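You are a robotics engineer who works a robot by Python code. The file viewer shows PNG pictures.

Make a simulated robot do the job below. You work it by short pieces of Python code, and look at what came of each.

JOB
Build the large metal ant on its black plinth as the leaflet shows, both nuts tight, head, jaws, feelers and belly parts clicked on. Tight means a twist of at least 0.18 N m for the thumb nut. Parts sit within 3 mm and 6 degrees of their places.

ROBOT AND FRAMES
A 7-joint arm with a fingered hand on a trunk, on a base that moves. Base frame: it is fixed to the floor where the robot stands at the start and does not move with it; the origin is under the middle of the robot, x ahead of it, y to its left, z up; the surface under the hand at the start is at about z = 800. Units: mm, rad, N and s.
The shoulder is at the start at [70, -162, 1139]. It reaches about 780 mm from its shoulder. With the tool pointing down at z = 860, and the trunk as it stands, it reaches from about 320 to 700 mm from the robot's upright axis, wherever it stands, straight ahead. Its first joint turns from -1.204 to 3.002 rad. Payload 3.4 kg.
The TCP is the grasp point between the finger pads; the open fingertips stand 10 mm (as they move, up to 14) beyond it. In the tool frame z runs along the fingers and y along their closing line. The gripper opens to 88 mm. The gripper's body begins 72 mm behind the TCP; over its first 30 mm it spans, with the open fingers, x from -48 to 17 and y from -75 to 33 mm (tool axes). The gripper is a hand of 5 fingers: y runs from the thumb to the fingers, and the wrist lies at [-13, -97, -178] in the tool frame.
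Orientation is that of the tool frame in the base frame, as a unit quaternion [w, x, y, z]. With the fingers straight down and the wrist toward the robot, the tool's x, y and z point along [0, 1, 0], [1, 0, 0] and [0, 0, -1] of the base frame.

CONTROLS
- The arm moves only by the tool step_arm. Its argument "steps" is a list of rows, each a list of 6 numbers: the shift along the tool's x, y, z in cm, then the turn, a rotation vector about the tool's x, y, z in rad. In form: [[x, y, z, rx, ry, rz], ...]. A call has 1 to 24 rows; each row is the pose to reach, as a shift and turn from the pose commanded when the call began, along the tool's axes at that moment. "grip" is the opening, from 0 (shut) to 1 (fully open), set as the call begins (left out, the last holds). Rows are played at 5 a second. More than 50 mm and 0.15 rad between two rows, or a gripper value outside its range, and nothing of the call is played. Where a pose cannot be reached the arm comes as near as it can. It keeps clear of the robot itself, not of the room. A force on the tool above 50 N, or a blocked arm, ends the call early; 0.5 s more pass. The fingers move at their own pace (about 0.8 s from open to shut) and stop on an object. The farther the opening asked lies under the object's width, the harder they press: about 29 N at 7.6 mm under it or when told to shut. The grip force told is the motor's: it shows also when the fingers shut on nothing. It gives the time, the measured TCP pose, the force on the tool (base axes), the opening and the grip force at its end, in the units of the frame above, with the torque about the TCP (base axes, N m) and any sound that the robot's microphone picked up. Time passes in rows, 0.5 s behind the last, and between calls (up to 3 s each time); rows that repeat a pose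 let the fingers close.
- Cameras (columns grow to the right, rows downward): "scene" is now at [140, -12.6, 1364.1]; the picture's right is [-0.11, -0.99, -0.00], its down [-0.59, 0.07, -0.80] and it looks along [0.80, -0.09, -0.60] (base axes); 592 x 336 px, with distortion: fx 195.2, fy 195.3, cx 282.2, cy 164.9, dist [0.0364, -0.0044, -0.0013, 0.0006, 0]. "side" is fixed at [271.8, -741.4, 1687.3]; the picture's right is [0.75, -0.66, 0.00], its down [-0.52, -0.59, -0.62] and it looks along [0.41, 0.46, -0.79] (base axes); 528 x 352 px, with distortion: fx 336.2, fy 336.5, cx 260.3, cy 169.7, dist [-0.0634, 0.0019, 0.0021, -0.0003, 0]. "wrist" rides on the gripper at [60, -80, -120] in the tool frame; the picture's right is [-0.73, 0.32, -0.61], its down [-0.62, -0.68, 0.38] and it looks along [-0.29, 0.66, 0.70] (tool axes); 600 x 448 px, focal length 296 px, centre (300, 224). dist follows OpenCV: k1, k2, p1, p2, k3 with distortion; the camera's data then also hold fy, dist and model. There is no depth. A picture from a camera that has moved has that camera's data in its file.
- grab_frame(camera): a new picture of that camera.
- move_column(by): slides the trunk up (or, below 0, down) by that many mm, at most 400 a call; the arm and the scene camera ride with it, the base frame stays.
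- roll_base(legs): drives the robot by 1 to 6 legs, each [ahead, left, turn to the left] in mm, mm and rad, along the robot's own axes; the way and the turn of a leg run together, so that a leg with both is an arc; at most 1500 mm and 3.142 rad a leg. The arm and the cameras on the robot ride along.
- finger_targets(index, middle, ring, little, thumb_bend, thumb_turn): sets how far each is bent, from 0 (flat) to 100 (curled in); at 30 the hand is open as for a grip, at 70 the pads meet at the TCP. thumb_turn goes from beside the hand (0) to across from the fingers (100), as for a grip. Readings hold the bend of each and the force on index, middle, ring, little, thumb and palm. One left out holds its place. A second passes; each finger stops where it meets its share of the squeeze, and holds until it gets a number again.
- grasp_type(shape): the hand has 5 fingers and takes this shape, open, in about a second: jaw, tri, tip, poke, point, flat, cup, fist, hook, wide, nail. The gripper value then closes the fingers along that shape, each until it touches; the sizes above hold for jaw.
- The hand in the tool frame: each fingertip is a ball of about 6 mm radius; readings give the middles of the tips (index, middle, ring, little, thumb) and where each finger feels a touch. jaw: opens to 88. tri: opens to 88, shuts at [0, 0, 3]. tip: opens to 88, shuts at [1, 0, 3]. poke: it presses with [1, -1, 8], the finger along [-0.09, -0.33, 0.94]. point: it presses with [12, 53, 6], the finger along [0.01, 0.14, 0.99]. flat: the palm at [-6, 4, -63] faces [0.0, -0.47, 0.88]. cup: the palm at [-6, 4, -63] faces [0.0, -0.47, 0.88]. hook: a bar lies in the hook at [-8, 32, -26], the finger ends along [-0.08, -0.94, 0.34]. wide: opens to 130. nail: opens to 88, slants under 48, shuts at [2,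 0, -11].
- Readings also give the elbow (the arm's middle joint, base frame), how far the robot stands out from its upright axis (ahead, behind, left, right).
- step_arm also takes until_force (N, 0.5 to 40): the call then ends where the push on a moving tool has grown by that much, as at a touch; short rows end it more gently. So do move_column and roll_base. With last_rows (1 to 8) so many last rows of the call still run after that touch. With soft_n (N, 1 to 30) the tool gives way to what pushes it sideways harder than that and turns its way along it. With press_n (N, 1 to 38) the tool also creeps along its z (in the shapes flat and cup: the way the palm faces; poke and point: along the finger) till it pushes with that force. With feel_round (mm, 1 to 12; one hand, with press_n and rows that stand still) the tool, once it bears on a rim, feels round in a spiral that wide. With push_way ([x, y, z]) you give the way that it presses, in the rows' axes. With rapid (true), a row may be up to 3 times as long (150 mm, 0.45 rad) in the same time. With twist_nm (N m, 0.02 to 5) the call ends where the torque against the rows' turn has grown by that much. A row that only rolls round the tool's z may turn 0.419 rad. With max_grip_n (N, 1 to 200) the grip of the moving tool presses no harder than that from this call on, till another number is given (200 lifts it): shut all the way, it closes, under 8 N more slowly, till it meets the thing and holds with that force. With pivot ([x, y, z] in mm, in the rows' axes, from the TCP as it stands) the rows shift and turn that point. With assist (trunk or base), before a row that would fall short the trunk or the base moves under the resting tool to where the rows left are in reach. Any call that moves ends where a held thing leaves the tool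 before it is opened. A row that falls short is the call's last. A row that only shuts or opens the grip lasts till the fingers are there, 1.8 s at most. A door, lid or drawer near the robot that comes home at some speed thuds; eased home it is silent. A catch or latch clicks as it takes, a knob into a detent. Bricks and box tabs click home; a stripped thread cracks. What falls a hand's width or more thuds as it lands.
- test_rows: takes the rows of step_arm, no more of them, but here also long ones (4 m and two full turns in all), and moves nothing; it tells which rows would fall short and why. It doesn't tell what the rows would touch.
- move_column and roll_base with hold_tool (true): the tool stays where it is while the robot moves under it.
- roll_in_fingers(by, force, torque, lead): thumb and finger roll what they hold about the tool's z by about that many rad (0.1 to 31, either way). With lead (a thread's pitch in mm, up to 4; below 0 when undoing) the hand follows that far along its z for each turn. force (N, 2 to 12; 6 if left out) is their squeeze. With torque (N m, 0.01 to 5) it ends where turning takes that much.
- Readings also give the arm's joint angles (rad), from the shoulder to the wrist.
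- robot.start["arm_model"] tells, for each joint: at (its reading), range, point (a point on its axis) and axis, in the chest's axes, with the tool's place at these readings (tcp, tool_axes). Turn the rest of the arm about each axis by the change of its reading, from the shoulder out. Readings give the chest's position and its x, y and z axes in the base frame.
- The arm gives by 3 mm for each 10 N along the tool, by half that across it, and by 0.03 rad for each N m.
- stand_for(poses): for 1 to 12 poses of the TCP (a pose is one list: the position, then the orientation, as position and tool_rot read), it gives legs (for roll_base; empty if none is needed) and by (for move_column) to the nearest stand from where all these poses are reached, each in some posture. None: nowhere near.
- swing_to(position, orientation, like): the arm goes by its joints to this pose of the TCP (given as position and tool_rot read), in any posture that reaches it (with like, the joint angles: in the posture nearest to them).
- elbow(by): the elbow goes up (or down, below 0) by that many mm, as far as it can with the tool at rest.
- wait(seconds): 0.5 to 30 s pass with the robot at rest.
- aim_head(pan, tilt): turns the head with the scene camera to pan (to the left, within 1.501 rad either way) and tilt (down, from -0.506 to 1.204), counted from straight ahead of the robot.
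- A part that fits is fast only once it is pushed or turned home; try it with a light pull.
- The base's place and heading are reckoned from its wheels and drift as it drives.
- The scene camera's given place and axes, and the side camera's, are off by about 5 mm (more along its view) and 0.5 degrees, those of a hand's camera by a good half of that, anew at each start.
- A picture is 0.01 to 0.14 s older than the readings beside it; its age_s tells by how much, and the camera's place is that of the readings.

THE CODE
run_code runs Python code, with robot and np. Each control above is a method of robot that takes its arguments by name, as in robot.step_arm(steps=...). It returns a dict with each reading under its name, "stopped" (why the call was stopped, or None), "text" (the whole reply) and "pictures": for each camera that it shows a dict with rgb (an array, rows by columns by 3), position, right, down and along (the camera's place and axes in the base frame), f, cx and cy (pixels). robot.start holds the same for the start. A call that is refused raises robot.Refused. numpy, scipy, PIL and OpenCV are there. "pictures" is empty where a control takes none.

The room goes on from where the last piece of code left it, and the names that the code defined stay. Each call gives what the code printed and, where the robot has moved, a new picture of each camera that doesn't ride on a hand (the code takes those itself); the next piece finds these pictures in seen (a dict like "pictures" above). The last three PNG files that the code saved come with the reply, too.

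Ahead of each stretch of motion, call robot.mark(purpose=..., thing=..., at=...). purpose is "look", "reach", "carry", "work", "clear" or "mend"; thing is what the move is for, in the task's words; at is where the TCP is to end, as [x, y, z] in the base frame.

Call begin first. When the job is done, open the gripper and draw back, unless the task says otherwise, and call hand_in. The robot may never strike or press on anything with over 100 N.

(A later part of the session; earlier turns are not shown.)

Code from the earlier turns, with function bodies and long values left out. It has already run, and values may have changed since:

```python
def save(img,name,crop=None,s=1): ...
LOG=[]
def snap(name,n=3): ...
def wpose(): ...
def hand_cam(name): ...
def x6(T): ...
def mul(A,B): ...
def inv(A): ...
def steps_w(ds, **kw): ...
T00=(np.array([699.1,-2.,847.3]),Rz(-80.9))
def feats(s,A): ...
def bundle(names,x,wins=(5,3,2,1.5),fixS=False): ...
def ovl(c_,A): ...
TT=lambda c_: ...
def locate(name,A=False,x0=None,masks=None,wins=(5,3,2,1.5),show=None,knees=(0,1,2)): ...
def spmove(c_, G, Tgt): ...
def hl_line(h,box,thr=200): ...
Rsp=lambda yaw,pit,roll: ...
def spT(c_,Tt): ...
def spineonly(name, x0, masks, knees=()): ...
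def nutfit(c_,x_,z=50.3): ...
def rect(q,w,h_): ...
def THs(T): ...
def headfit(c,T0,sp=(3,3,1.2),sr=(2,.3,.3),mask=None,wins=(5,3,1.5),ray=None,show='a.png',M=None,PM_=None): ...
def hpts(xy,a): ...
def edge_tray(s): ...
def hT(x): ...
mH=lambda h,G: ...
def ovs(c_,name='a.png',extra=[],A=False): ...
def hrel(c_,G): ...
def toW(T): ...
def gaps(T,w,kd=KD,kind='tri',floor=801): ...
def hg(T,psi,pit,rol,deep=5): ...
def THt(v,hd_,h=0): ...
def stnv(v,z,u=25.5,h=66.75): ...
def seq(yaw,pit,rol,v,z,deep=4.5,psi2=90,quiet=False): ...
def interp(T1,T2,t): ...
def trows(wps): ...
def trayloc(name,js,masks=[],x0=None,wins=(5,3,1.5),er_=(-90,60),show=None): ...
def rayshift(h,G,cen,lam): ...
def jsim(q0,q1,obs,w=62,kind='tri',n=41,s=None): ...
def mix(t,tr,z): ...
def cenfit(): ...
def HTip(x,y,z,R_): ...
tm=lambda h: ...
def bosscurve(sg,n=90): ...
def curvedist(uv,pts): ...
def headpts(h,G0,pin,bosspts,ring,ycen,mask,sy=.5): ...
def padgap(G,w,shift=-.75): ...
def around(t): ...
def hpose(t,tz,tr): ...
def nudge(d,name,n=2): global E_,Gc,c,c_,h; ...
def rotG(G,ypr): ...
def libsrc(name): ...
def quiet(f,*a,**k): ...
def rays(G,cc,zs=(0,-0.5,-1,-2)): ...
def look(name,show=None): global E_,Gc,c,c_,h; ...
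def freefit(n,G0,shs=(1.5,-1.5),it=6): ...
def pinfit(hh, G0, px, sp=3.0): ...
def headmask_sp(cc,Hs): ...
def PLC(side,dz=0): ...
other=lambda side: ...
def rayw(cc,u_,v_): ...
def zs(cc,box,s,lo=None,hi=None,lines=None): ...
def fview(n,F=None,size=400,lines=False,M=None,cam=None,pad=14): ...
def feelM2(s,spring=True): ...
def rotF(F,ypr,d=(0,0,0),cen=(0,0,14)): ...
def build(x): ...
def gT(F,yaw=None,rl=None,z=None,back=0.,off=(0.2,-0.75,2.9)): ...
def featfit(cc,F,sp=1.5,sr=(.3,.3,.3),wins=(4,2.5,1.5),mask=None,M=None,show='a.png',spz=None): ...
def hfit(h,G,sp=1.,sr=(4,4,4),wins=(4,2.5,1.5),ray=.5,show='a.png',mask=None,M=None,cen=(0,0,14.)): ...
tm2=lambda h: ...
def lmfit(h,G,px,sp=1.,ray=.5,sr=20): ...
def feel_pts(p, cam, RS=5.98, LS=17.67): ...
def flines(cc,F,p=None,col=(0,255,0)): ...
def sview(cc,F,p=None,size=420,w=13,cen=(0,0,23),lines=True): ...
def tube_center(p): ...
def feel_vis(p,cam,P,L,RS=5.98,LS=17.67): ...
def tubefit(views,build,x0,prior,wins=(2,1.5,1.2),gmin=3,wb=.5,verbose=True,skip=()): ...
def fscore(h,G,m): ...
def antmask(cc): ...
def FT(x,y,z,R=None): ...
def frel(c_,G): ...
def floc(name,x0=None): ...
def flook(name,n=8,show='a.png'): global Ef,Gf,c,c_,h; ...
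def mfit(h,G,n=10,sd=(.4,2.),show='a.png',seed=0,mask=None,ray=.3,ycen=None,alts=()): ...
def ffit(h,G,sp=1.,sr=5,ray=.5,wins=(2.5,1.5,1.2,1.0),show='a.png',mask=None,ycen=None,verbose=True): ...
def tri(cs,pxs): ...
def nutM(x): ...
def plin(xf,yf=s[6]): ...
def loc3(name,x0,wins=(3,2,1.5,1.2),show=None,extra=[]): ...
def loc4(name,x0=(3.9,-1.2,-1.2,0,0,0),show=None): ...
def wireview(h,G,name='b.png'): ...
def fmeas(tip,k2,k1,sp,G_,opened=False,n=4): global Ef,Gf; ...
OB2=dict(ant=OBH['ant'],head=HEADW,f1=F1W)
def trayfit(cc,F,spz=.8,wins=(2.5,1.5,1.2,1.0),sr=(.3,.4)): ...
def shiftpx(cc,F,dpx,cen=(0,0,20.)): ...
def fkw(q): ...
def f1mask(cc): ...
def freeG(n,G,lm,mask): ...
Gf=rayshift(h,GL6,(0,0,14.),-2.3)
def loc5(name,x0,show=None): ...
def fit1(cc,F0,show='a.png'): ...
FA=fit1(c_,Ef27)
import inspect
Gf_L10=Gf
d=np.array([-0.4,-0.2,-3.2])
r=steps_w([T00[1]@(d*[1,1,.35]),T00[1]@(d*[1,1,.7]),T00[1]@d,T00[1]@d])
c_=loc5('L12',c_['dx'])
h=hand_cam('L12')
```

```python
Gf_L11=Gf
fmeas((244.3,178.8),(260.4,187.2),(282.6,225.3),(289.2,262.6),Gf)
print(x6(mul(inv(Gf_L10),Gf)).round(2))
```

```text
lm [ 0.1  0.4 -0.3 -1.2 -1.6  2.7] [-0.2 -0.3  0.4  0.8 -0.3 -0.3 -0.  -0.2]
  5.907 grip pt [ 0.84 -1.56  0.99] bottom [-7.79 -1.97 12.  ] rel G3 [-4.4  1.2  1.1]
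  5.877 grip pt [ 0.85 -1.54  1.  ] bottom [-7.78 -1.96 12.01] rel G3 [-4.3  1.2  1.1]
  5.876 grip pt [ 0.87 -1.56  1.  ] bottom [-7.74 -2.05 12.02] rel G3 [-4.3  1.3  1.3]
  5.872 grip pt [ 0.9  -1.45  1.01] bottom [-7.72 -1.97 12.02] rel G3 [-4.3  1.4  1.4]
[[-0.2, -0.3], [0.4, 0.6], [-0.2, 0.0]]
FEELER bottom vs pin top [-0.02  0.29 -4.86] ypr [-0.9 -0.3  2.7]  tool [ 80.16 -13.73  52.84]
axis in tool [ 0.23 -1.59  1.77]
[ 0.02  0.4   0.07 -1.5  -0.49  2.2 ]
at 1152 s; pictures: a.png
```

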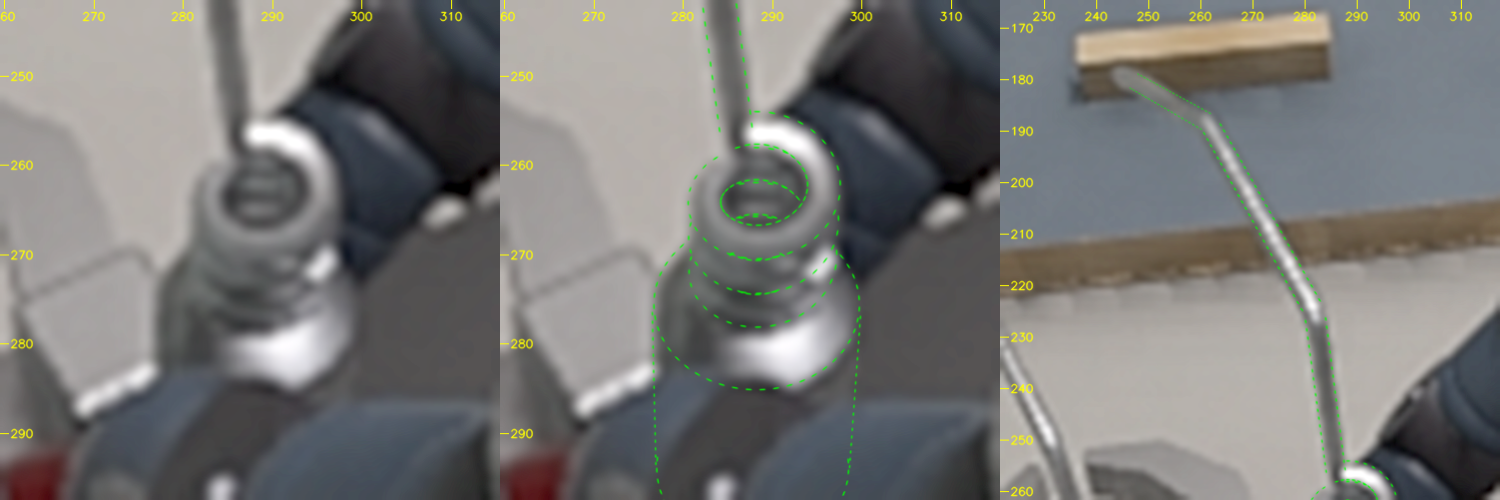

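```python
d=np.array([0.05,0.5,-2.8])
r=steps_w([T00[1]@(d*[1,1,.35]),T00[1]@(d*[1,1,.7]),T00[1]@d,T00[1]@d])
c=snap('L13',10);c_=loc5('L13',c_['dx']);h=hand_cam('L13');Ef=frel(c_,Gf);wireview(h,Gf);print(r['fingertips'])
save(np.hstack([sview(h,Gf,size=500,cen=(0,0,22),w=14,lines=False),sview(h,Gf,size=500,cen=(0,0,22),w=14),sview(h,Gf,size=500,cen=(22,0,42),w=24)]),'a.png')
```

```text
t 1153.2 F [-1.1, 0.1, 0.5] T [0.03, 0.01, 0.02] w 8.9 ff 6.3 [6.4, 0.0, 0.1, 0.1, 5.6, 0.1] q [-0.766, 2.283, -0.738, 1.55, -1.274, 0.894, 0.29]
   > touch: [[1.5, 4.7, 2.4], -, -, -, [0.9, -6.1, 2.0]]
   moved [ 1.71 -0.26 -3.3 ] world [699.79 -83.16 898.1 ] [-128.37    0.04   40.04] clear 52
loc3 L13 [ 0.95 -0.54 -0.64  0.1   0.06 -0.03] sd [0.07 0.07 0.27] n [45, 7, 47, 0, 47, 64] med 0.25
FEELER bottom vs pin top [ 1.01  1.32 -7.54] ypr [-0.9 -0.2  2.7]  tool [ 81.2  -12.69  50.16]
[[0.4, 8.1, 3.5], [-6.6, -2.9, -49.6], [-21.1, -4.3, -54.3], [-31.1, -4.0, -58.6], [1.1, -11.1, 1.9]]
at 1153 s; pictures: scene, side, b.png, a.png
```

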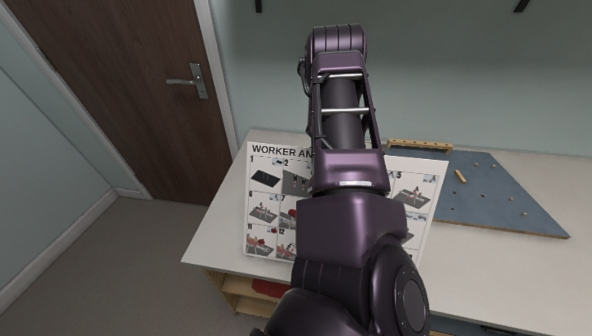

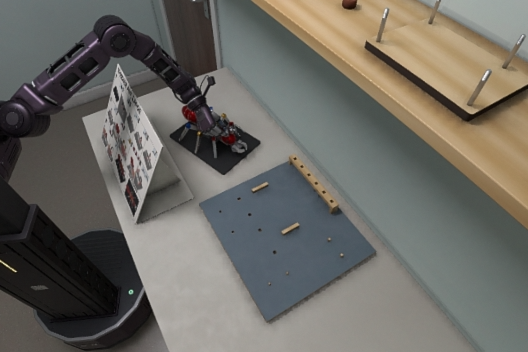

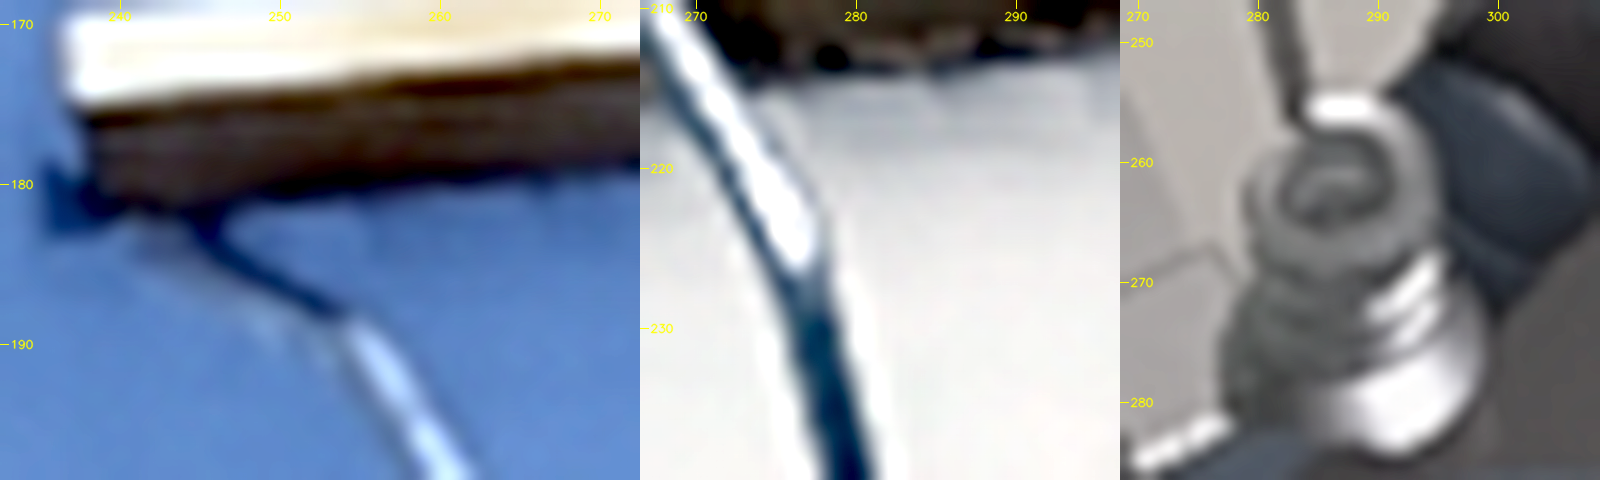

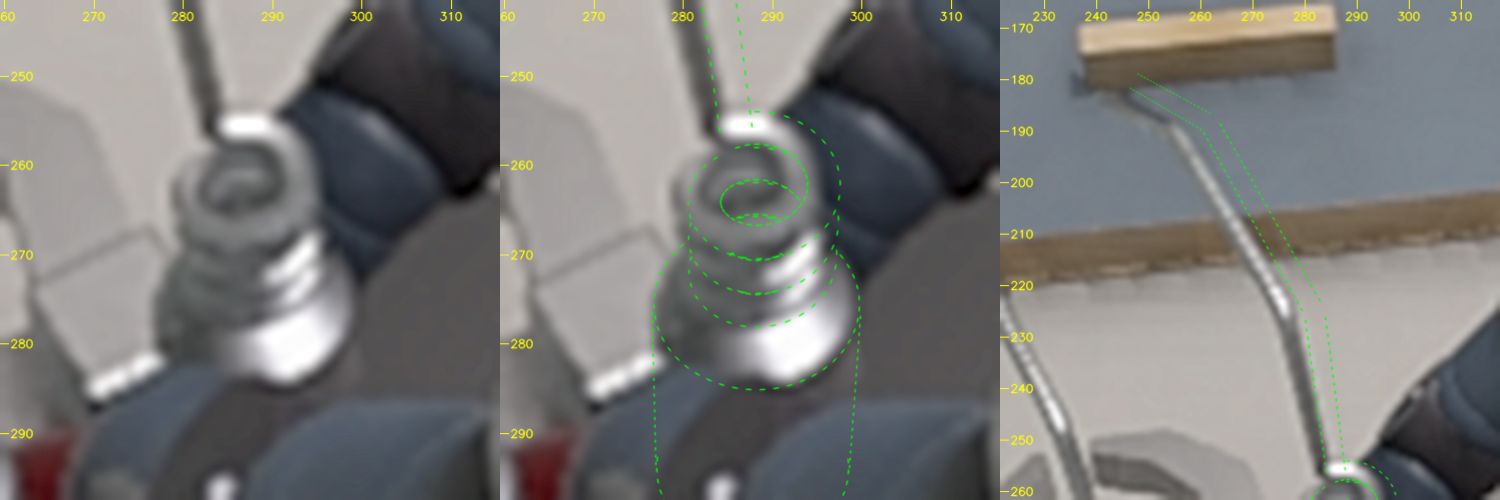

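```python
Gf_L12=Gf
fmeas((239.3,181.5),(253.8,189.2),(276.7,224),(286.5,261.5),Gf)
print(x6(mul(inv(Gf_L10),Gf)).round(2))
```

```text
lm [ 0.4  0.3 -0.1  1.3  2.7 -3.4] [-0.2  0.2  0.4 -0.3 -0.3  0.3  0.1 -0.2]
  5.607 grip pt [ 1.15 -1.25  0.88] bottom [-8.31 -1.44 11.19] rel G3 [-3.1  3.8 -2.6]
  5.579 grip pt [ 1.18 -1.13  0.9 ] bottom [-8.3  -1.31 11.2 ] rel G3 [-3.1  3.8 -2.7]
  5.558 grip pt [ 1.12 -1.07  0.88] bottom [-8.37 -1.22 11.17] rel G3 [-3.   3.8 -2.8]
  5.556 grip pt [ 1.16 -1.09  0.89] bottom [-8.32 -1.26 11.18] rel G3 [-3.1  3.8 -2.7]
[[-0.2, 0.2], [0.1, 0.0], [-0.3, 0.5]]
FEELER bottom vs pin top [ 0.68  0.31 -7.26] ypr [ 0.4  2.4 -1.1]  tool [ 81.2  -12.69  50.16]
axis in tool [ 0.48 -1.26  1.62]
[-0.31 -0.61  0.36 -0.17  2.12 -1.52]
at 1153 s; pictures: a.png
```

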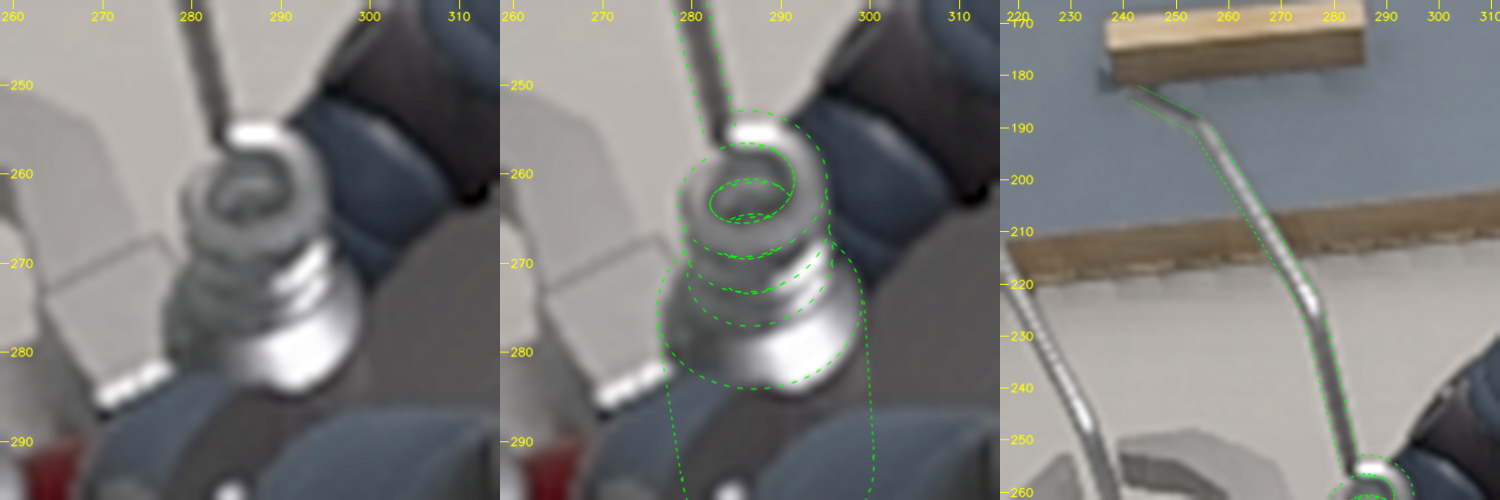

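```python
d=np.array([-0.55,-0.2,-1.5])
r=steps_w([T00[1]@(d*[1,1,.5]),T00[1]@d,T00[1]@d])
c=snap('L14',10);c_=loc5('L14',c_['dx']);h=hand_cam('L14');Ef=frel(c_,Gf);wireview(h,Gf);print(r['fingertips'])
save(np.hstack([sview(h,Gf,size=500,cen=(0,0,22),w=14,lines=False),sview(h,Gf,size=500,cen=(0,0,22),w=14),sview(h,Gf,size=500,cen=(22,0,42),w=24)]),'a.png')
```

```text
t 1153.9 F [0.0, -0.1, 1.6] T [-0.03, 0.0, -0.03] w 7.6 ff 5.7 [6.4, 0.0, 0.1, 0.2, 5.1, 0.0] q [-0.771, 2.281, -0.735, 1.552, -1.276, 0.892, 0.295]
   > touch: [[1.2, 4.5, 4.3], -, -, -, [1.3, -6.7, 1.6]]
   moved [-1.99 -0.35 -0.6 ] world [697.8  -83.51 897.5 ] [-128.37    0.04   40.04] clear 51
loc3 L14 [ 0.28  0.92 -2.12  0.06 -0.05 -0.04] sd [0.07 0.07 0.25] n [36, 5, 50, 0, 49, 64] med 0.25
FEELER bottom vs pin top [ 0.07 -0.27 -9.34] ypr [ 0.4  2.3 -1.1]  tool [ 80.56 -13.26  48.08]
[[0.7, 9.4, 3.9], [-6.6, -2.9, -49.6], [-21.1, -4.3, -54.3], [-31.1, -4.0, -58.6], [1.1, -11.1, 1.9]]
at 1154 s; pictures: scene, side, b.png, a.png
```

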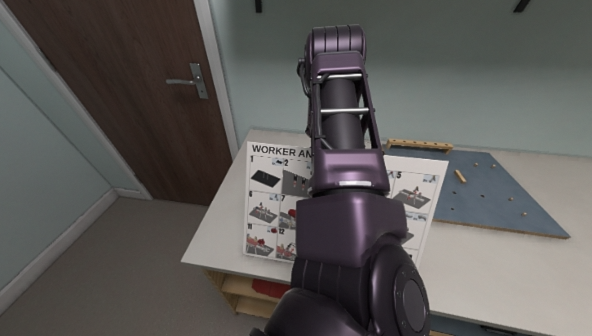

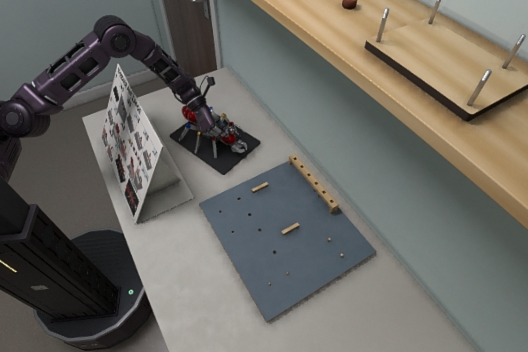

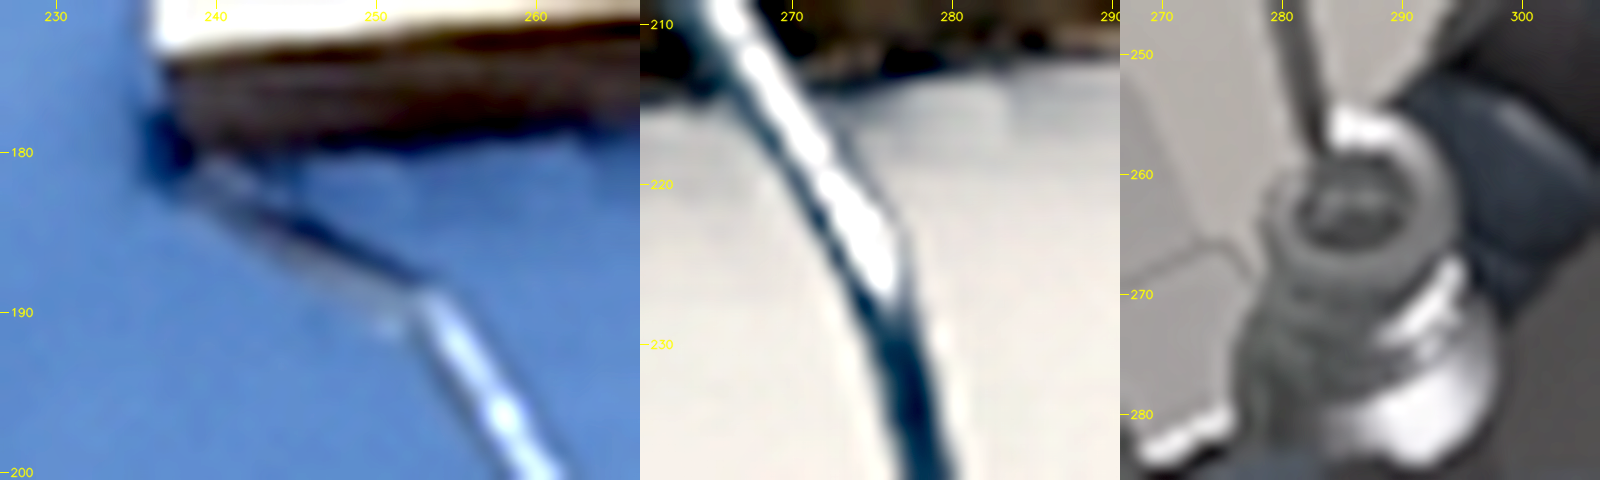

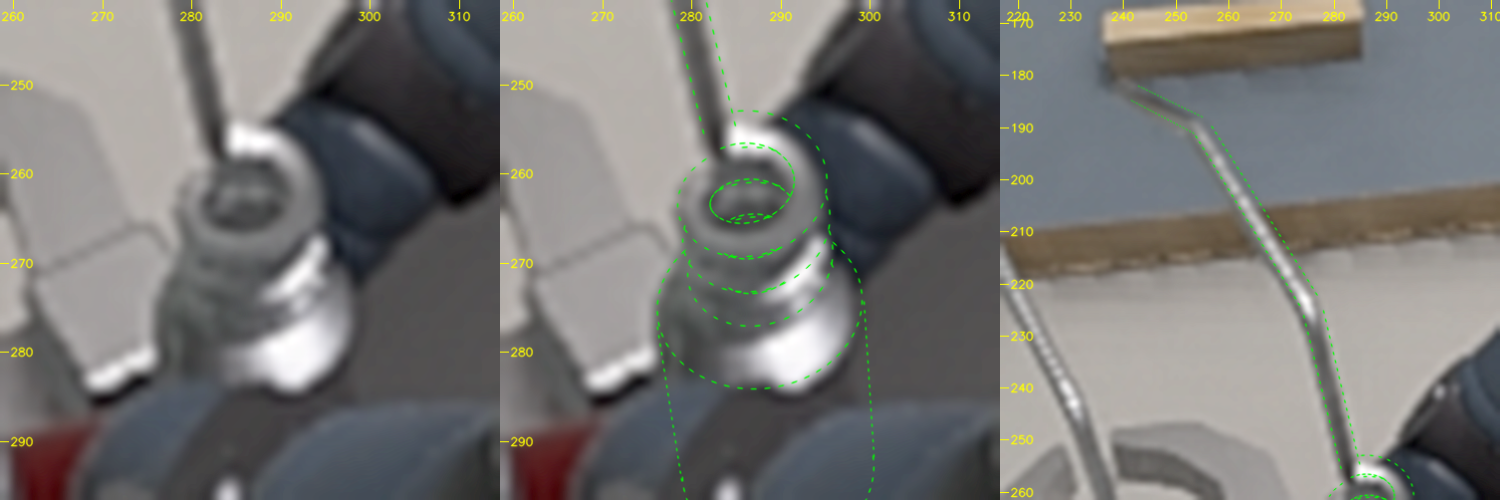

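```python
Gf_L13=Gf
fmeas((238.6,181.3),(252.7,189.4),(275.7,224.5),(286.,262.2),Gf)
print(x6(mul(inv(Gf_L10),Gf)).round(2))
F1=fit1(c_,FA,show='b.png')
```

```text
lm [ 0.2 -0.1  0.1 -0.1 -0.3 -0.5] [-0.2  0.2  0.5 -0.1 -0.3  0.6 -0.  -0.6]
  5.581 grip pt [ 1.41 -1.56  1.15] bottom [-8.   -1.69 11.51] rel G3 [-3.   3.4 -2.6]
  5.545 grip pt [ 1.48 -1.57  1.2 ] bottom [-7.9  -1.8  11.59] rel G3 [-3.   3.5 -2.2]
  5.542 grip pt [ 1.46 -1.54  1.18] bottom [-7.95 -1.72 11.55] rel G3 [-3.   3.5 -2.4]
  5.536 grip pt [ 1.46 -1.54  1.19] bottom [-7.93 -1.72 11.57] rel G3 [-3.   3.5 -2.4]
[[-0.3, 0.2], [0.4, -0.0], [-0.1, 0.6]]
FEELER bottom vs pin top [ 0.23  0.21 -9.38] ypr [ 0.4  1.9 -1.1]  tool [ 80.56 -13.26  48.08]
axis in tool [ 0.74 -1.57  1.89]
[-0.15 -0.13  0.31 -0.15  1.73 -1.49]
5.362 [81.15 10.76 33.3   2.55  0.36 -0.18]
5.409 [80.06 10.74 33.3   1.87  2.1  -0.34]
5.452 [80.12 10.73 33.3   2.04  0.89 -0.43]
at 1154 s; pictures: a.png, b.png
```

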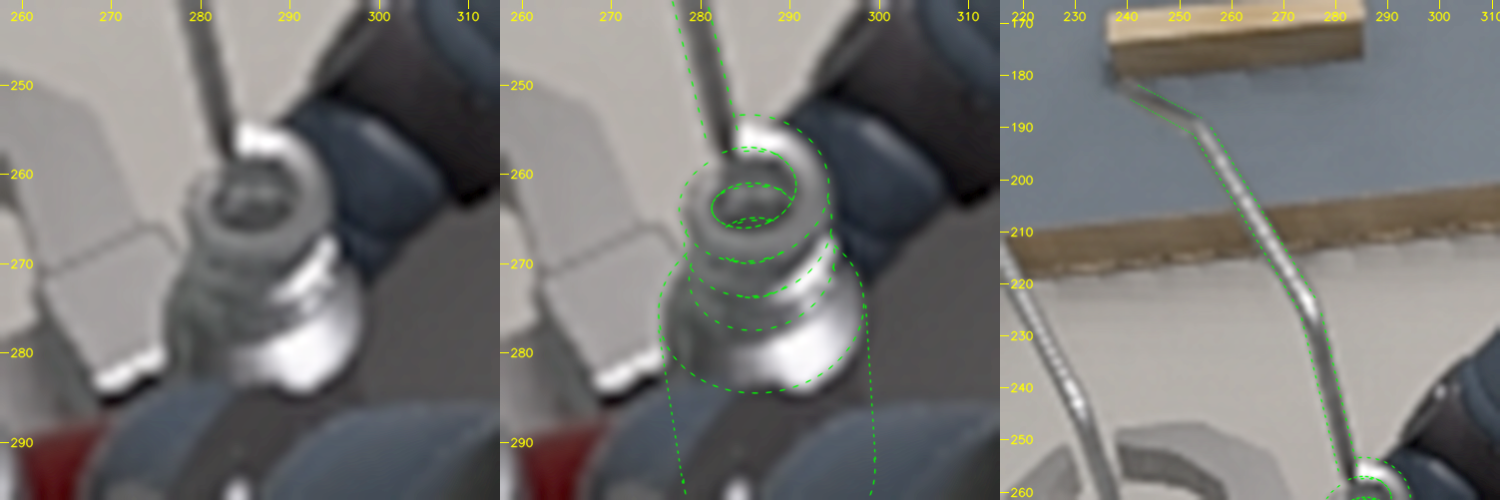

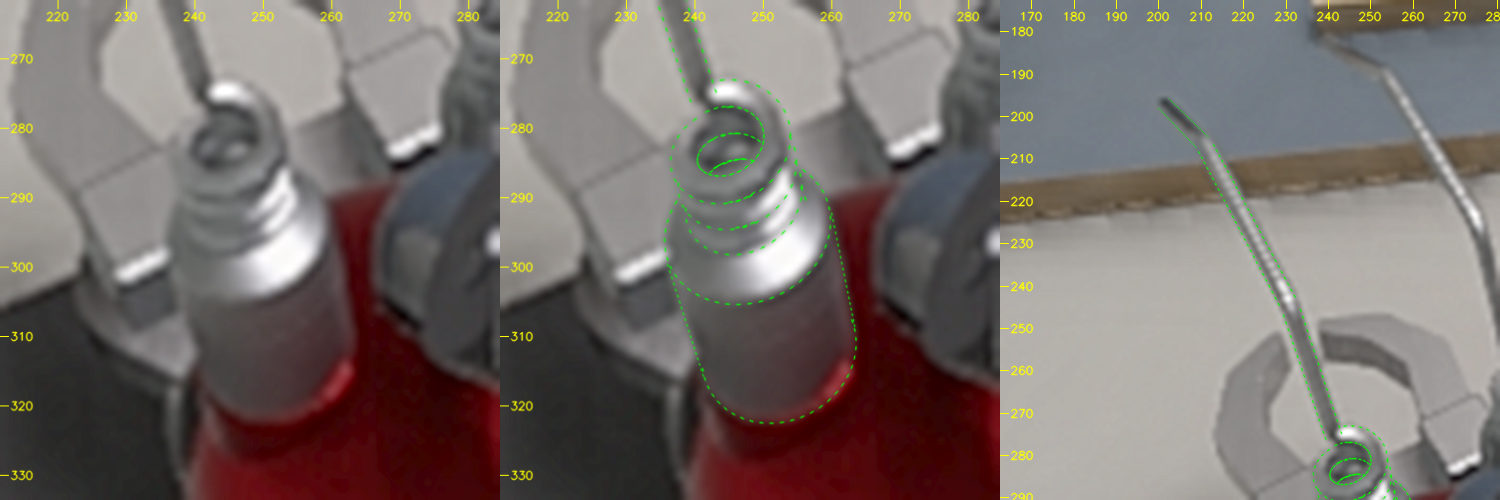

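```python
for i,(tag,k) in enumerate(LOG[-90:]):
    t=k.get('text','')
    if 'heard' in t or 'snap' in t or 'pop' in t:
        for j in (-1,0,1):
            kk=LOG[len(LOG)-90+i+j][1]
            print(j,kk['time_s'],kk['position'],kk['force'],kk['gripper_width'],kk['finger forces'],[l for l in kk['text'].split('\n') if 'heard' in l or 'stopp' in l or 'ended' in l])
        print()
```

```text
-1 1066.1 [708.7, -93.8, 890.9] [-0.1, -0.7, 0.0] 23.5 [7.2, 0.0, 0.1, 0.0, 7.3, 0.0] []
0 1068.9 [706.9, -94.0, 889.3] [0.3, -0.4, 2.0] 23.7 [7.7, 0.0, 0.0, 0.0, 8.2, 0.0] ['heard: snap', "stopped in row 10: the force on the tool changed by as much as was asked; the commanded pose now lies on the row's line, as far along as the tool got"]
1 1070.2 [708.4, -93.5, 889.5] [-1.1, 2.4, 1.0] 23.6 [6.4, 0.0, 0.0, 0.0, 7.2, 0.1] []

-1 1097.4 [714.9, -94.1, 900.0] [-0.5, -0.7, 0.0] 7.3 [5.0, 0.0, 0.1, 0.0, 4.5, 0.1] []
0 1099.3 [714.5, -92.5, 895.9] [0.6, -0.9, 3.3] 6.1 [10.0, 0.0, 0.0, 0.0, 9.6, 0.1] ['heard: snap']
1 1101.7 [714.0, -92.1, 901.6] [0.4, -0.8, 0.3] 6.3 [10.7, 0.0, 0.0, 0.1, 9.8, 0.1] ['heard: pop']

-1 1099.3 [714.5, -92.5, 895.9] [0.6, -0.9, 3.3] 6.1 [10.0, 0.0, 0.0, 0.0, 9.6, 0.1] ['heard: snap']
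0 1101.7 [714.0, -92.1, 901.6] [0.4, -0.8, 0.3] 6.3 [10.7, 0.0, 0.0, 0.1, 9.8, 0.1] ['heard: pop']
1 1104.0 [714.1, -92.8, 896.4] [-0.1, -1.0, 3.5] 6.9 [10.8, 0.0, 0.0, 0.0, 10.2, 0.0] ['heard: snap', "stopped in row 9: the force on the tool changed by as much as was asked; the commanded pose now lies on the row's line, as far along as the tool got"]

-1 1101.7 [714.0, -92.1, 901.6] [0.4, -0.8, 0.3] 6.3 [10.7, 0.0, 0.0, 0.1, 9.8, 0.1] ['heard: pop']
0 1104.0 [714.1, -92.8, 896.4] [-0.1, -1.0, 3.5] 6.9 [10.8, 0.0, 0.0, 0.0, 10.2, 0.0] ['heard: snap', "stopped in row 9: the force on the tool changed by as much as was asked; the commanded pose now lies on the row's line, as far along as the tool got"]
1 1106.0 [714.5, -93.3, 896.8] [-0.9, -0.6, 2.2] 7.2 [4.4, 0.1, 0.1, 0.0, 3.4, 0.0] []

-1 1114.1 [713.9, -92.7, 896.1] [0.0, 3.2, -0.4] 7.9 [10.6, 0.0, 0.0, 0.0, 12.9, 0.0] []
0 1115.6 [712.6, -92.7, 900.3] [-0.3, 3.5, -1.0] 7.6 [9.5, 0.0, 0.0, 0.0, 12.2, 0.0] ['heard: pop']
1 1117.6 [714.0, -95.3, 898.9] [1.1, -0.9, 0.3] 18.7 [0.0, 0.0, 0.0, 0.0, 0.1, 0.0] []

-1 1119.5 [713.4, -92.3, 897.5] [1.3, -0.4, 0.5] 8.1 [6.2, 0.0, 0.1, 0.0, 6.6, 0.0] []
0 1121.6 [714.0, -92.9, 895.4] [0.9, -1.4, 3.5] 7.9 [7.3, 0.0, 0.0, 0.0, 7.0, 0.1] ['heard: snap', "stopped in row 8: the force on the tool changed by as much as was asked; the commanded pose now lies on the row's line, as far along as the tool got"]
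1 1123.3 [714.9, -92.3, 900.6] [-0.8, -0.2, -1.6] 7.8 [4.0, 0.0, 0.1, 0.1, 3.4, 0.0] []
at 1154 s; pictures: none, as the robot has not moved
```

```python
robot.mark(purpose='work',thing='second feeler',at=[float(a) for a in wpose()[0]+[0,0,-2]])
ds=[T00[1]@np.array([-0.15,-0.1,-z]) for z in (0.6,1.2,1.8,2.4,3.0,3.6,4.2,4.8,5.4)]
r=steps_w(ds,until_force=4.8,max_grip_n=7.5,grip=0.0)
c=snap('L15',10);c_=loc5('L15',c_['dx']);h=hand_cam('L15');Ef=frel(c_,Gf);wireview(h,Gf);print(r['fingertips'])
save(np.hstack([sview(h,Gf,size=500,cen=(0,0,22),w=14,lines=False),sview(h,Gf,size=500,cen=(0,0,22),w=14),sview(h,Gf,size=500,cen=(22,0,42),w=24)]),'a.png')
```

```text
t 1156.6 F [-0.4, -1.3, 2.7] T [0.01, -0.02, -0.03] w 6.3 ff 7.4 [8.1, 0.0, 0.0, 0.0, 6.7, 0.1] q [-0.782, 2.278, -0.728, 1.55, -1.279, 0.89, 0.304]
   > touch: [[1.1, 4.6, 4.2], -, -, -, [1.0, -6.4, 2.2]]
   > heard: snap
   > stopped in row 9: the force on the tool changed by as much as was asked; the commanded pose now lies on the row's line, as far along as the tool got
   moved [-0.81  0.58 -4.2 ] world [696.99 -82.93 893.3 ] [-128.3     0.18   40.09] clear 50
loc3 L15 [ 0.95  1.16 -0.76  0.01 -0.02 -0.07] sd [0.08 0.07 0.24] n [26, 2, 48, 0, 45, 63] med 0.21
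FEELER bottom vs pin top [  0.22  -0.28 -12.23] ypr [ 0.5  1.8 -1.2]  tool [ 80.53 -13.72  45.24]
[[0.7, 9.4, 3.9], [-6.6, -2.9, -49.6], [-21.1, -4.3, -54.3], [-31.1, -4.0, -58.6], [1.1, -11.1, 1.9]]
at 1157 s; pictures: scene, side, b.png, a.png
```

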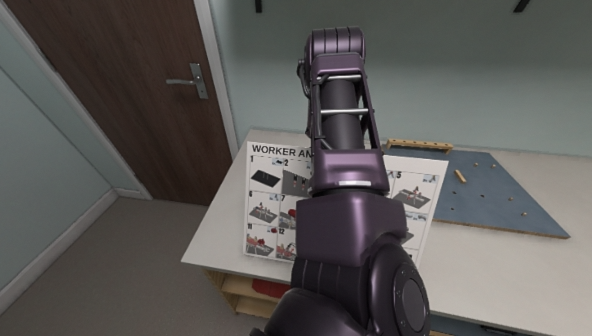

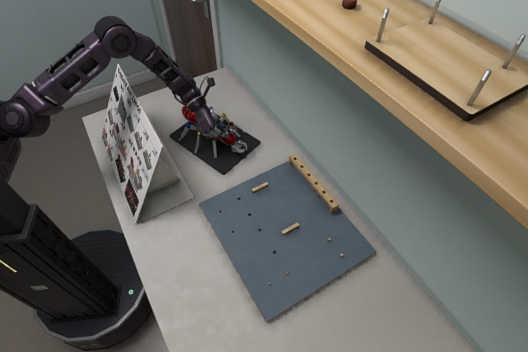

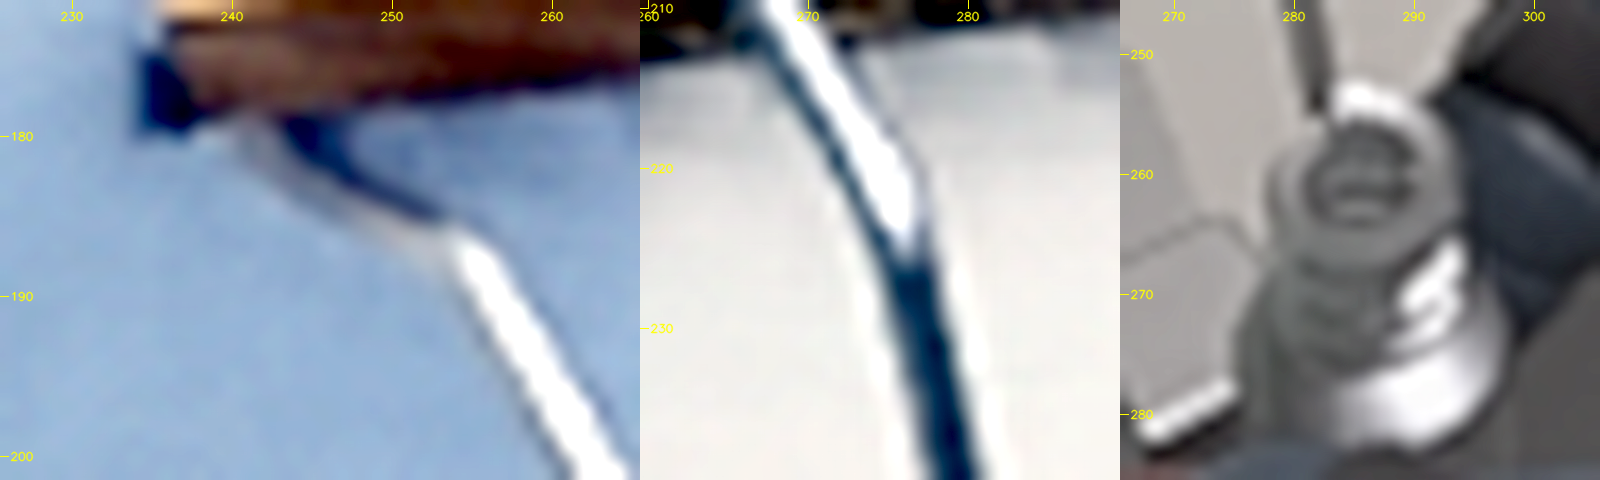

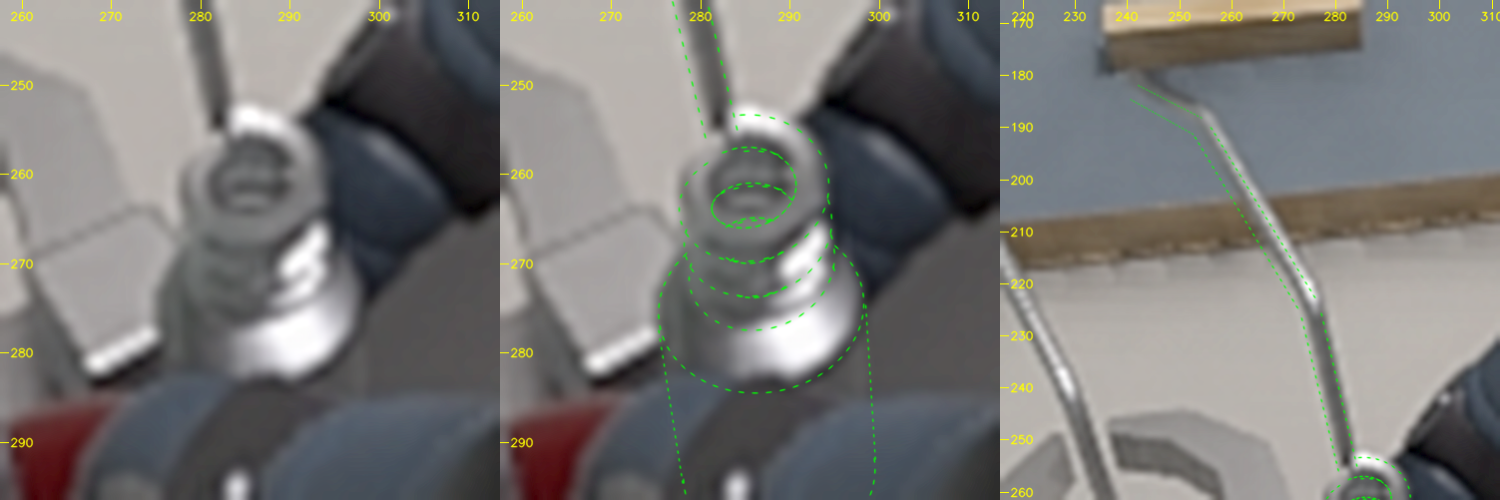

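```python
Gf_L14=Gf
fmeas((239.6,178.3),(253.8,186.3),(276.4,222),(285.6,260.2),Gf)
print(x6(mul(inv(Gf_L10),Gf)).round(2))
Ef15=Ef;c15=c_
for k in LOG[-200:]:
    if abs(k[1].get('time_s',0)-1123.3)<.05 or abs(k[1].get('time_s',0)-1121.6)<.05: print(k[1]['text'])
```

```text
lm [ 0.9  0.8 -0.2 -0.7 -0.6  0.6] [-0.3  0.1  0.7  0.2 -0.3  0.7 -0.1 -0.8]
  5.451 grip pt [ 2.31 -0.82  0.97] bottom [-6.99 -0.95 11.43] rel G3 [-3.6  2.9 -2.2]
  5.445 grip pt [ 2.25 -0.75  0.98] bottom [-7.07 -0.84 11.42] rel G3 [-3.6  2.9 -2.4]
  5.444 grip pt [ 2.35 -0.87  0.99] bottom [-6.94 -1.05 11.47] rel G3 [-3.6  3.  -2. ]
  5.443 grip pt [ 2.26 -0.77  0.97] bottom [-7.06 -0.87 11.41] rel G3 [-3.6  2.9 -2.4]
[[-0.5, 0.5], [-0.0, 0.4], [-0.6, 0.6]]
FEELER bottom vs pin top [  1.25  -0.34 -11.51] ypr [-0.2  1.4 -0.8]  tool [ 80.53 -13.72  45.24]
axis in tool [ 1.65 -0.83  1.72]
[ 0.89 -0.18  1.03 -0.76  1.27 -1.11]
time_s: 1121.6
position: [714.0, -92.9, 895.4]
tool_rot: [0.132, 0.897, -0.27, 0.324]
force: [0.9, -1.4, 3.5]
ft_torque: [0.01, 0.02, 0.02]
gripper_width: 7.9
finger_force: 7.2
shape: tip
bend: [65.0, 100.0, 100.0, 100.0, 67.0, 100.0]
finger forces: [7.3, 0.0, 0.0, 0.0, 7.0, 0.1]
fingertips: [[0.8, 9.7, 2.6], [-6.9, -1.6, -49.3], [-21.6, -5.0, -54.6], [-31.9, -5.2, -59.4], [0.7, -8.5, 2.0]]
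touch: [[1.2, 6.5, 2.6], -, -, -, [0.6, -4.9, 3.1]]
joint angles: [-0.82, 2.262, -0.668, 1.51, -1.365, 0.939, 0.283]
elbow: [517.6, 93.6, 1228.5]
joints allow a turn about the tool's z of: [5.061, -1.571]
trunk travel left (down, up): [-608.0, 332.0]
robot x, y, heading: [55.5, 152.9, 0.948]
stands out: [346.0, 261.0, 261.0, 689.0]
chest position: [57.7, 152.2, 1121.4]
chest axes: [[0.5852, 0.8109, -0.0001], [-0.8109, 0.5852, 0.0023], [0.0019, -0.0013, 1.0]]
head pan, tilt: [-1.0, 0.749]
heard: snap
stopped in row 8: the force on the tool changed by as much as was asked; the commanded pose now lies on the row's line, as far along as the tool got
time_s: 1123.3
position: [714.9, -92.3, 900.6]
tool_rot: [0.133, 0.897, -0.27, 0.323]
force: [-0.8, -0.2, -1.6]
mean force: [-0.25, -0.15, -2.04]
ft_torque: [-0.01, 0.0, 0.01]
gripper_width: 7.8
finger_force: 4.3
shape: tip
bend: [65.0, 99.0, 100.0, 100.0, 67.0, 100.0]
finger forces: [4.0, 0.0, 0.1, 0.1, 3.4, 0.0]
fingertips: [[-0.5, 10.2, 3.0], [-7.1, -1.6, -48.6], [-20.8, -4.2, -54.3], [-30.4, -4.4, -58.2], [-0.7, -9.8, 1.8]]
touch: [[0.6, 6.7, 3.5], -, -, -, [-0.7, -5.6, 2.7]]
joint angles: [-0.805, 2.267, -0.677, 1.513, -1.36, 0.941, 0.272]
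elbow: [514.3, 94.4, 1231.9]
joints allow a turn about the tool's z of: [4.712, -1.571]
trunk travel left (down, up): [-608.0, 332.0]
robot x, y, heading: [55.5, 152.8, 0.948]
stands out: [346.0, 261.0, 261.0, 690.0]
chest position: [59.9, 151.6, 1122.1]
chest axes: [[0.5853, 0.8108, -0.0002], [-0.8108, 0.5853, 0.0032], [0.0027, -0.0017, 1.0]]
head pan, tilt: [-1.0, 0.749]
at 1157 s; pictures: a.png
```

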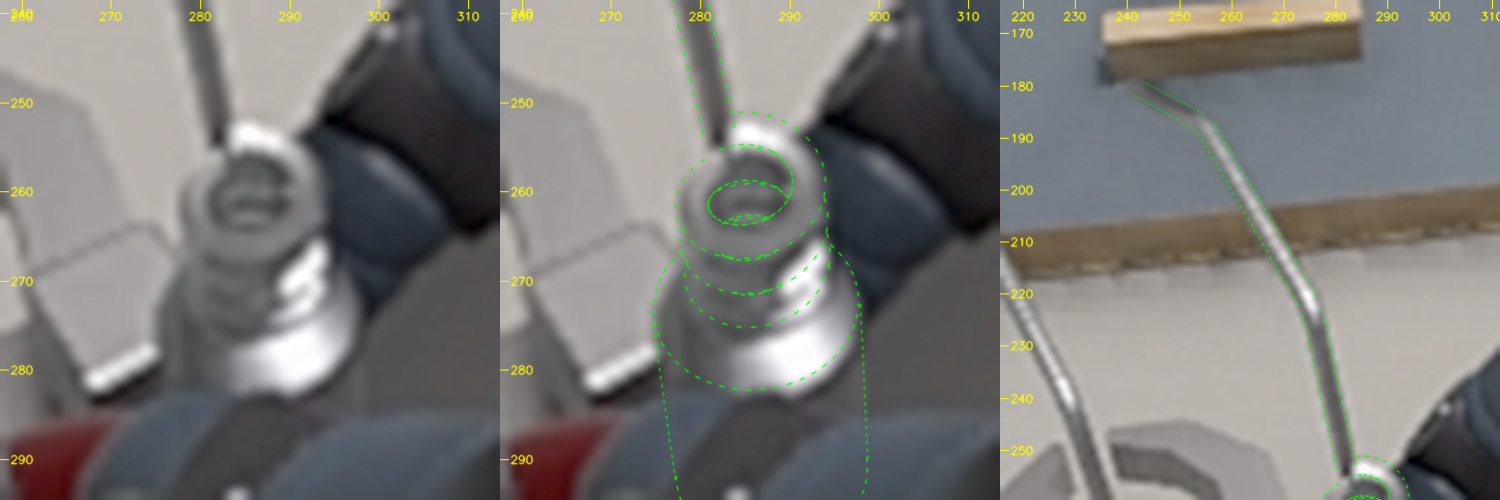

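```python
ds=[T00[1]@np.array([0,0,z]) for z in (1.0,2.0,3.0,4.0,5.0,5.0,5.0)]
r=steps_w(ds,max_grip_n=4.5,grip=0.0)
c=snap('L16',10);c_=loc5('L16',c_['dx']);h=hand_cam('L16');Ef=frel(c_,Gf);wireview(h,Gf);print(r['fingertips'])
Gs=mul(inv(TT(c_)),(Ef15[0]+np.array([-0.86,.52,1.5]),Ef15[1]))
save(np.hstack([sview(h,Gs,size=500,cen=(0,0,22),w=14,lines=False),sview(h,Gs,size=500,cen=(0,0,22),w=14),sview(h,Gs,size=500,cen=(22,0,42),w=24)]),'a.png')
```

```text
t 1158.0 F [0.2, -1.1, -3.3] T [-0.04, 0.05, -0.02] w 7.0 ff 4.5 [4.6, 0.0, 0.0, 0.0, 3.2, 0.0] q [-0.768, 2.283, -0.738, 1.553, -1.276, 0.892, 0.297]
   > mean force: [-0.73, -1.84, -3.29]
   > touch: [[-0.3, 5.0, 4.2], -, -, -, [-0.6, -6.9, 2.5]]
   moved [ 1.53 -1.06  3.8 ] world [698.51 -83.99 897.1 ] [-128.42    0.18   39.98] clear 52
loc3 L16 [ 0.42  0.5  -0.01  0.1   0.12 -0.08] sd [0.07 0.07 0.31] n [44, 7, 41, 0, 50, 62] med 0.36
FEELER bottom vs pin top [ 1.96  0.33 -6.96] ypr [-0.3  1.6 -0.8]  tool [ 81.28 -13.05  49.79]
[[0.7, 9.4, 3.9], [-6.9, -1.6, -48.8], [-21.1, -3.9, -54.4], [-31.4, -5.3, -57.5], [-0.7, -11.4, 2.7]]
at 1158 s; pictures: scene, side, b.png, a.png
```

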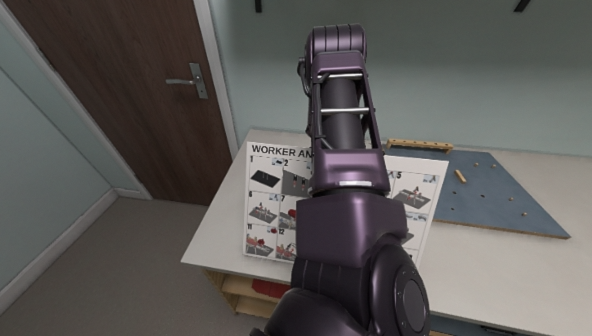

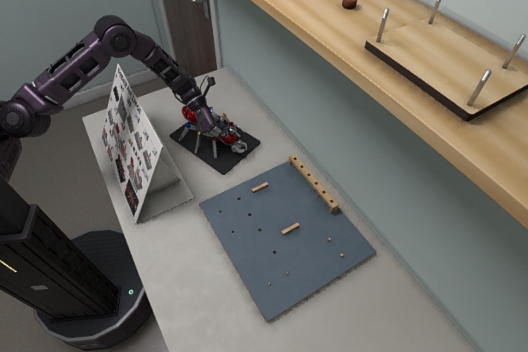

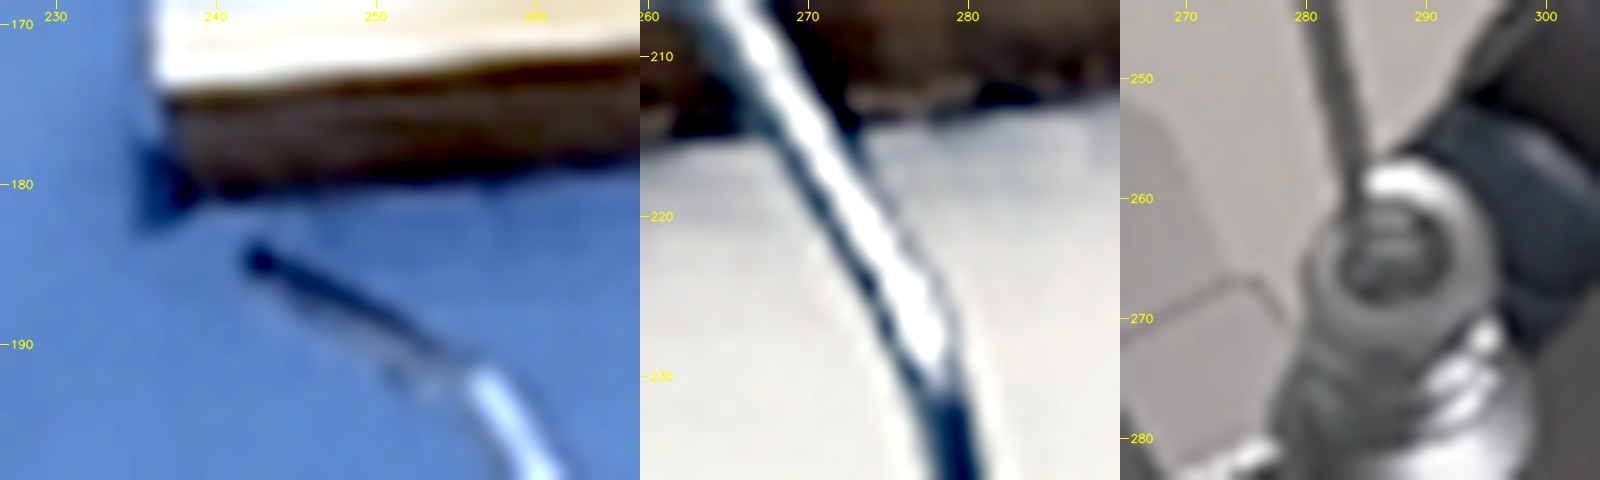

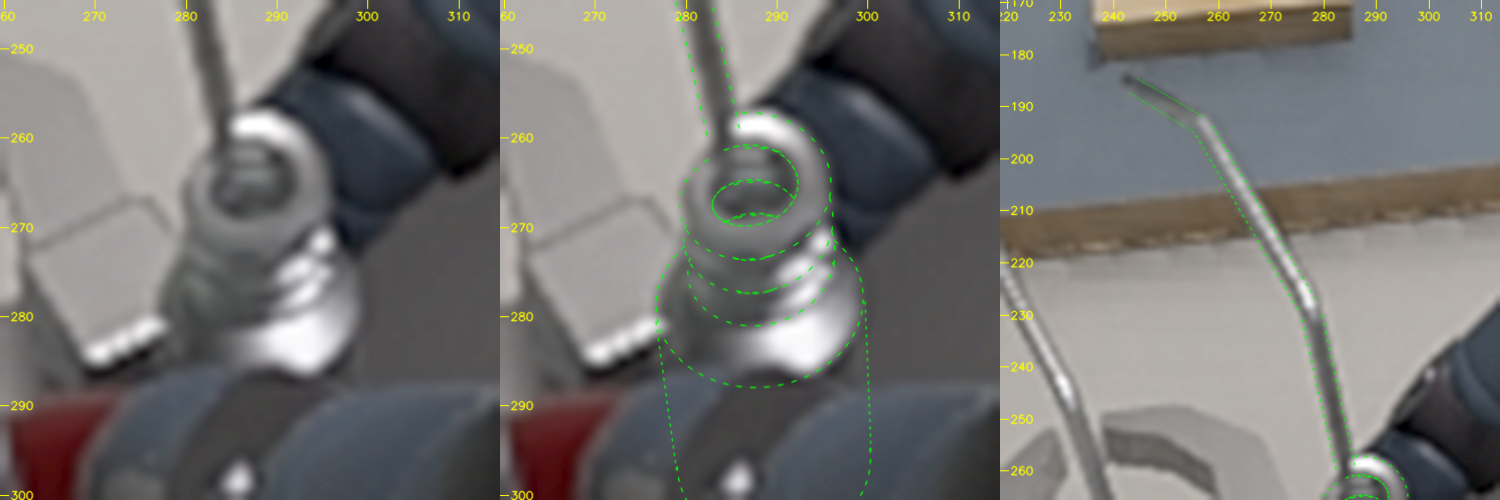

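```python
print({k:(v.shape,v.mean(0).round(1)) for k,v in OB2.items()})
FB=(Ef15[0]+np.array([-0.86,.52,1.5]),Ef15[1]);print(x6(FB).round(2))
# second feeler cloud = first feeler's cloud moved
for k in OB2: print(k, OB2[k].min(0).round(0),OB2[k].max(0).round(0))
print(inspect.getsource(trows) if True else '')
```

```text
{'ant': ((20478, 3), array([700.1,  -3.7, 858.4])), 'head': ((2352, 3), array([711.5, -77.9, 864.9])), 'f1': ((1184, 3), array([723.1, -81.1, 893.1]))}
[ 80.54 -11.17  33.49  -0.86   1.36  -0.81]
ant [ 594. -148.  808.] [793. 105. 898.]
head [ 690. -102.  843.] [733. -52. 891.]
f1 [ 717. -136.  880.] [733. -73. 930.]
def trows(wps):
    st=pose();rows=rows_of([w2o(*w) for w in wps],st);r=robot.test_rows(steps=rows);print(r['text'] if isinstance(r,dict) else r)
at 1158 s; pictures: none, as the robot has not moved
```

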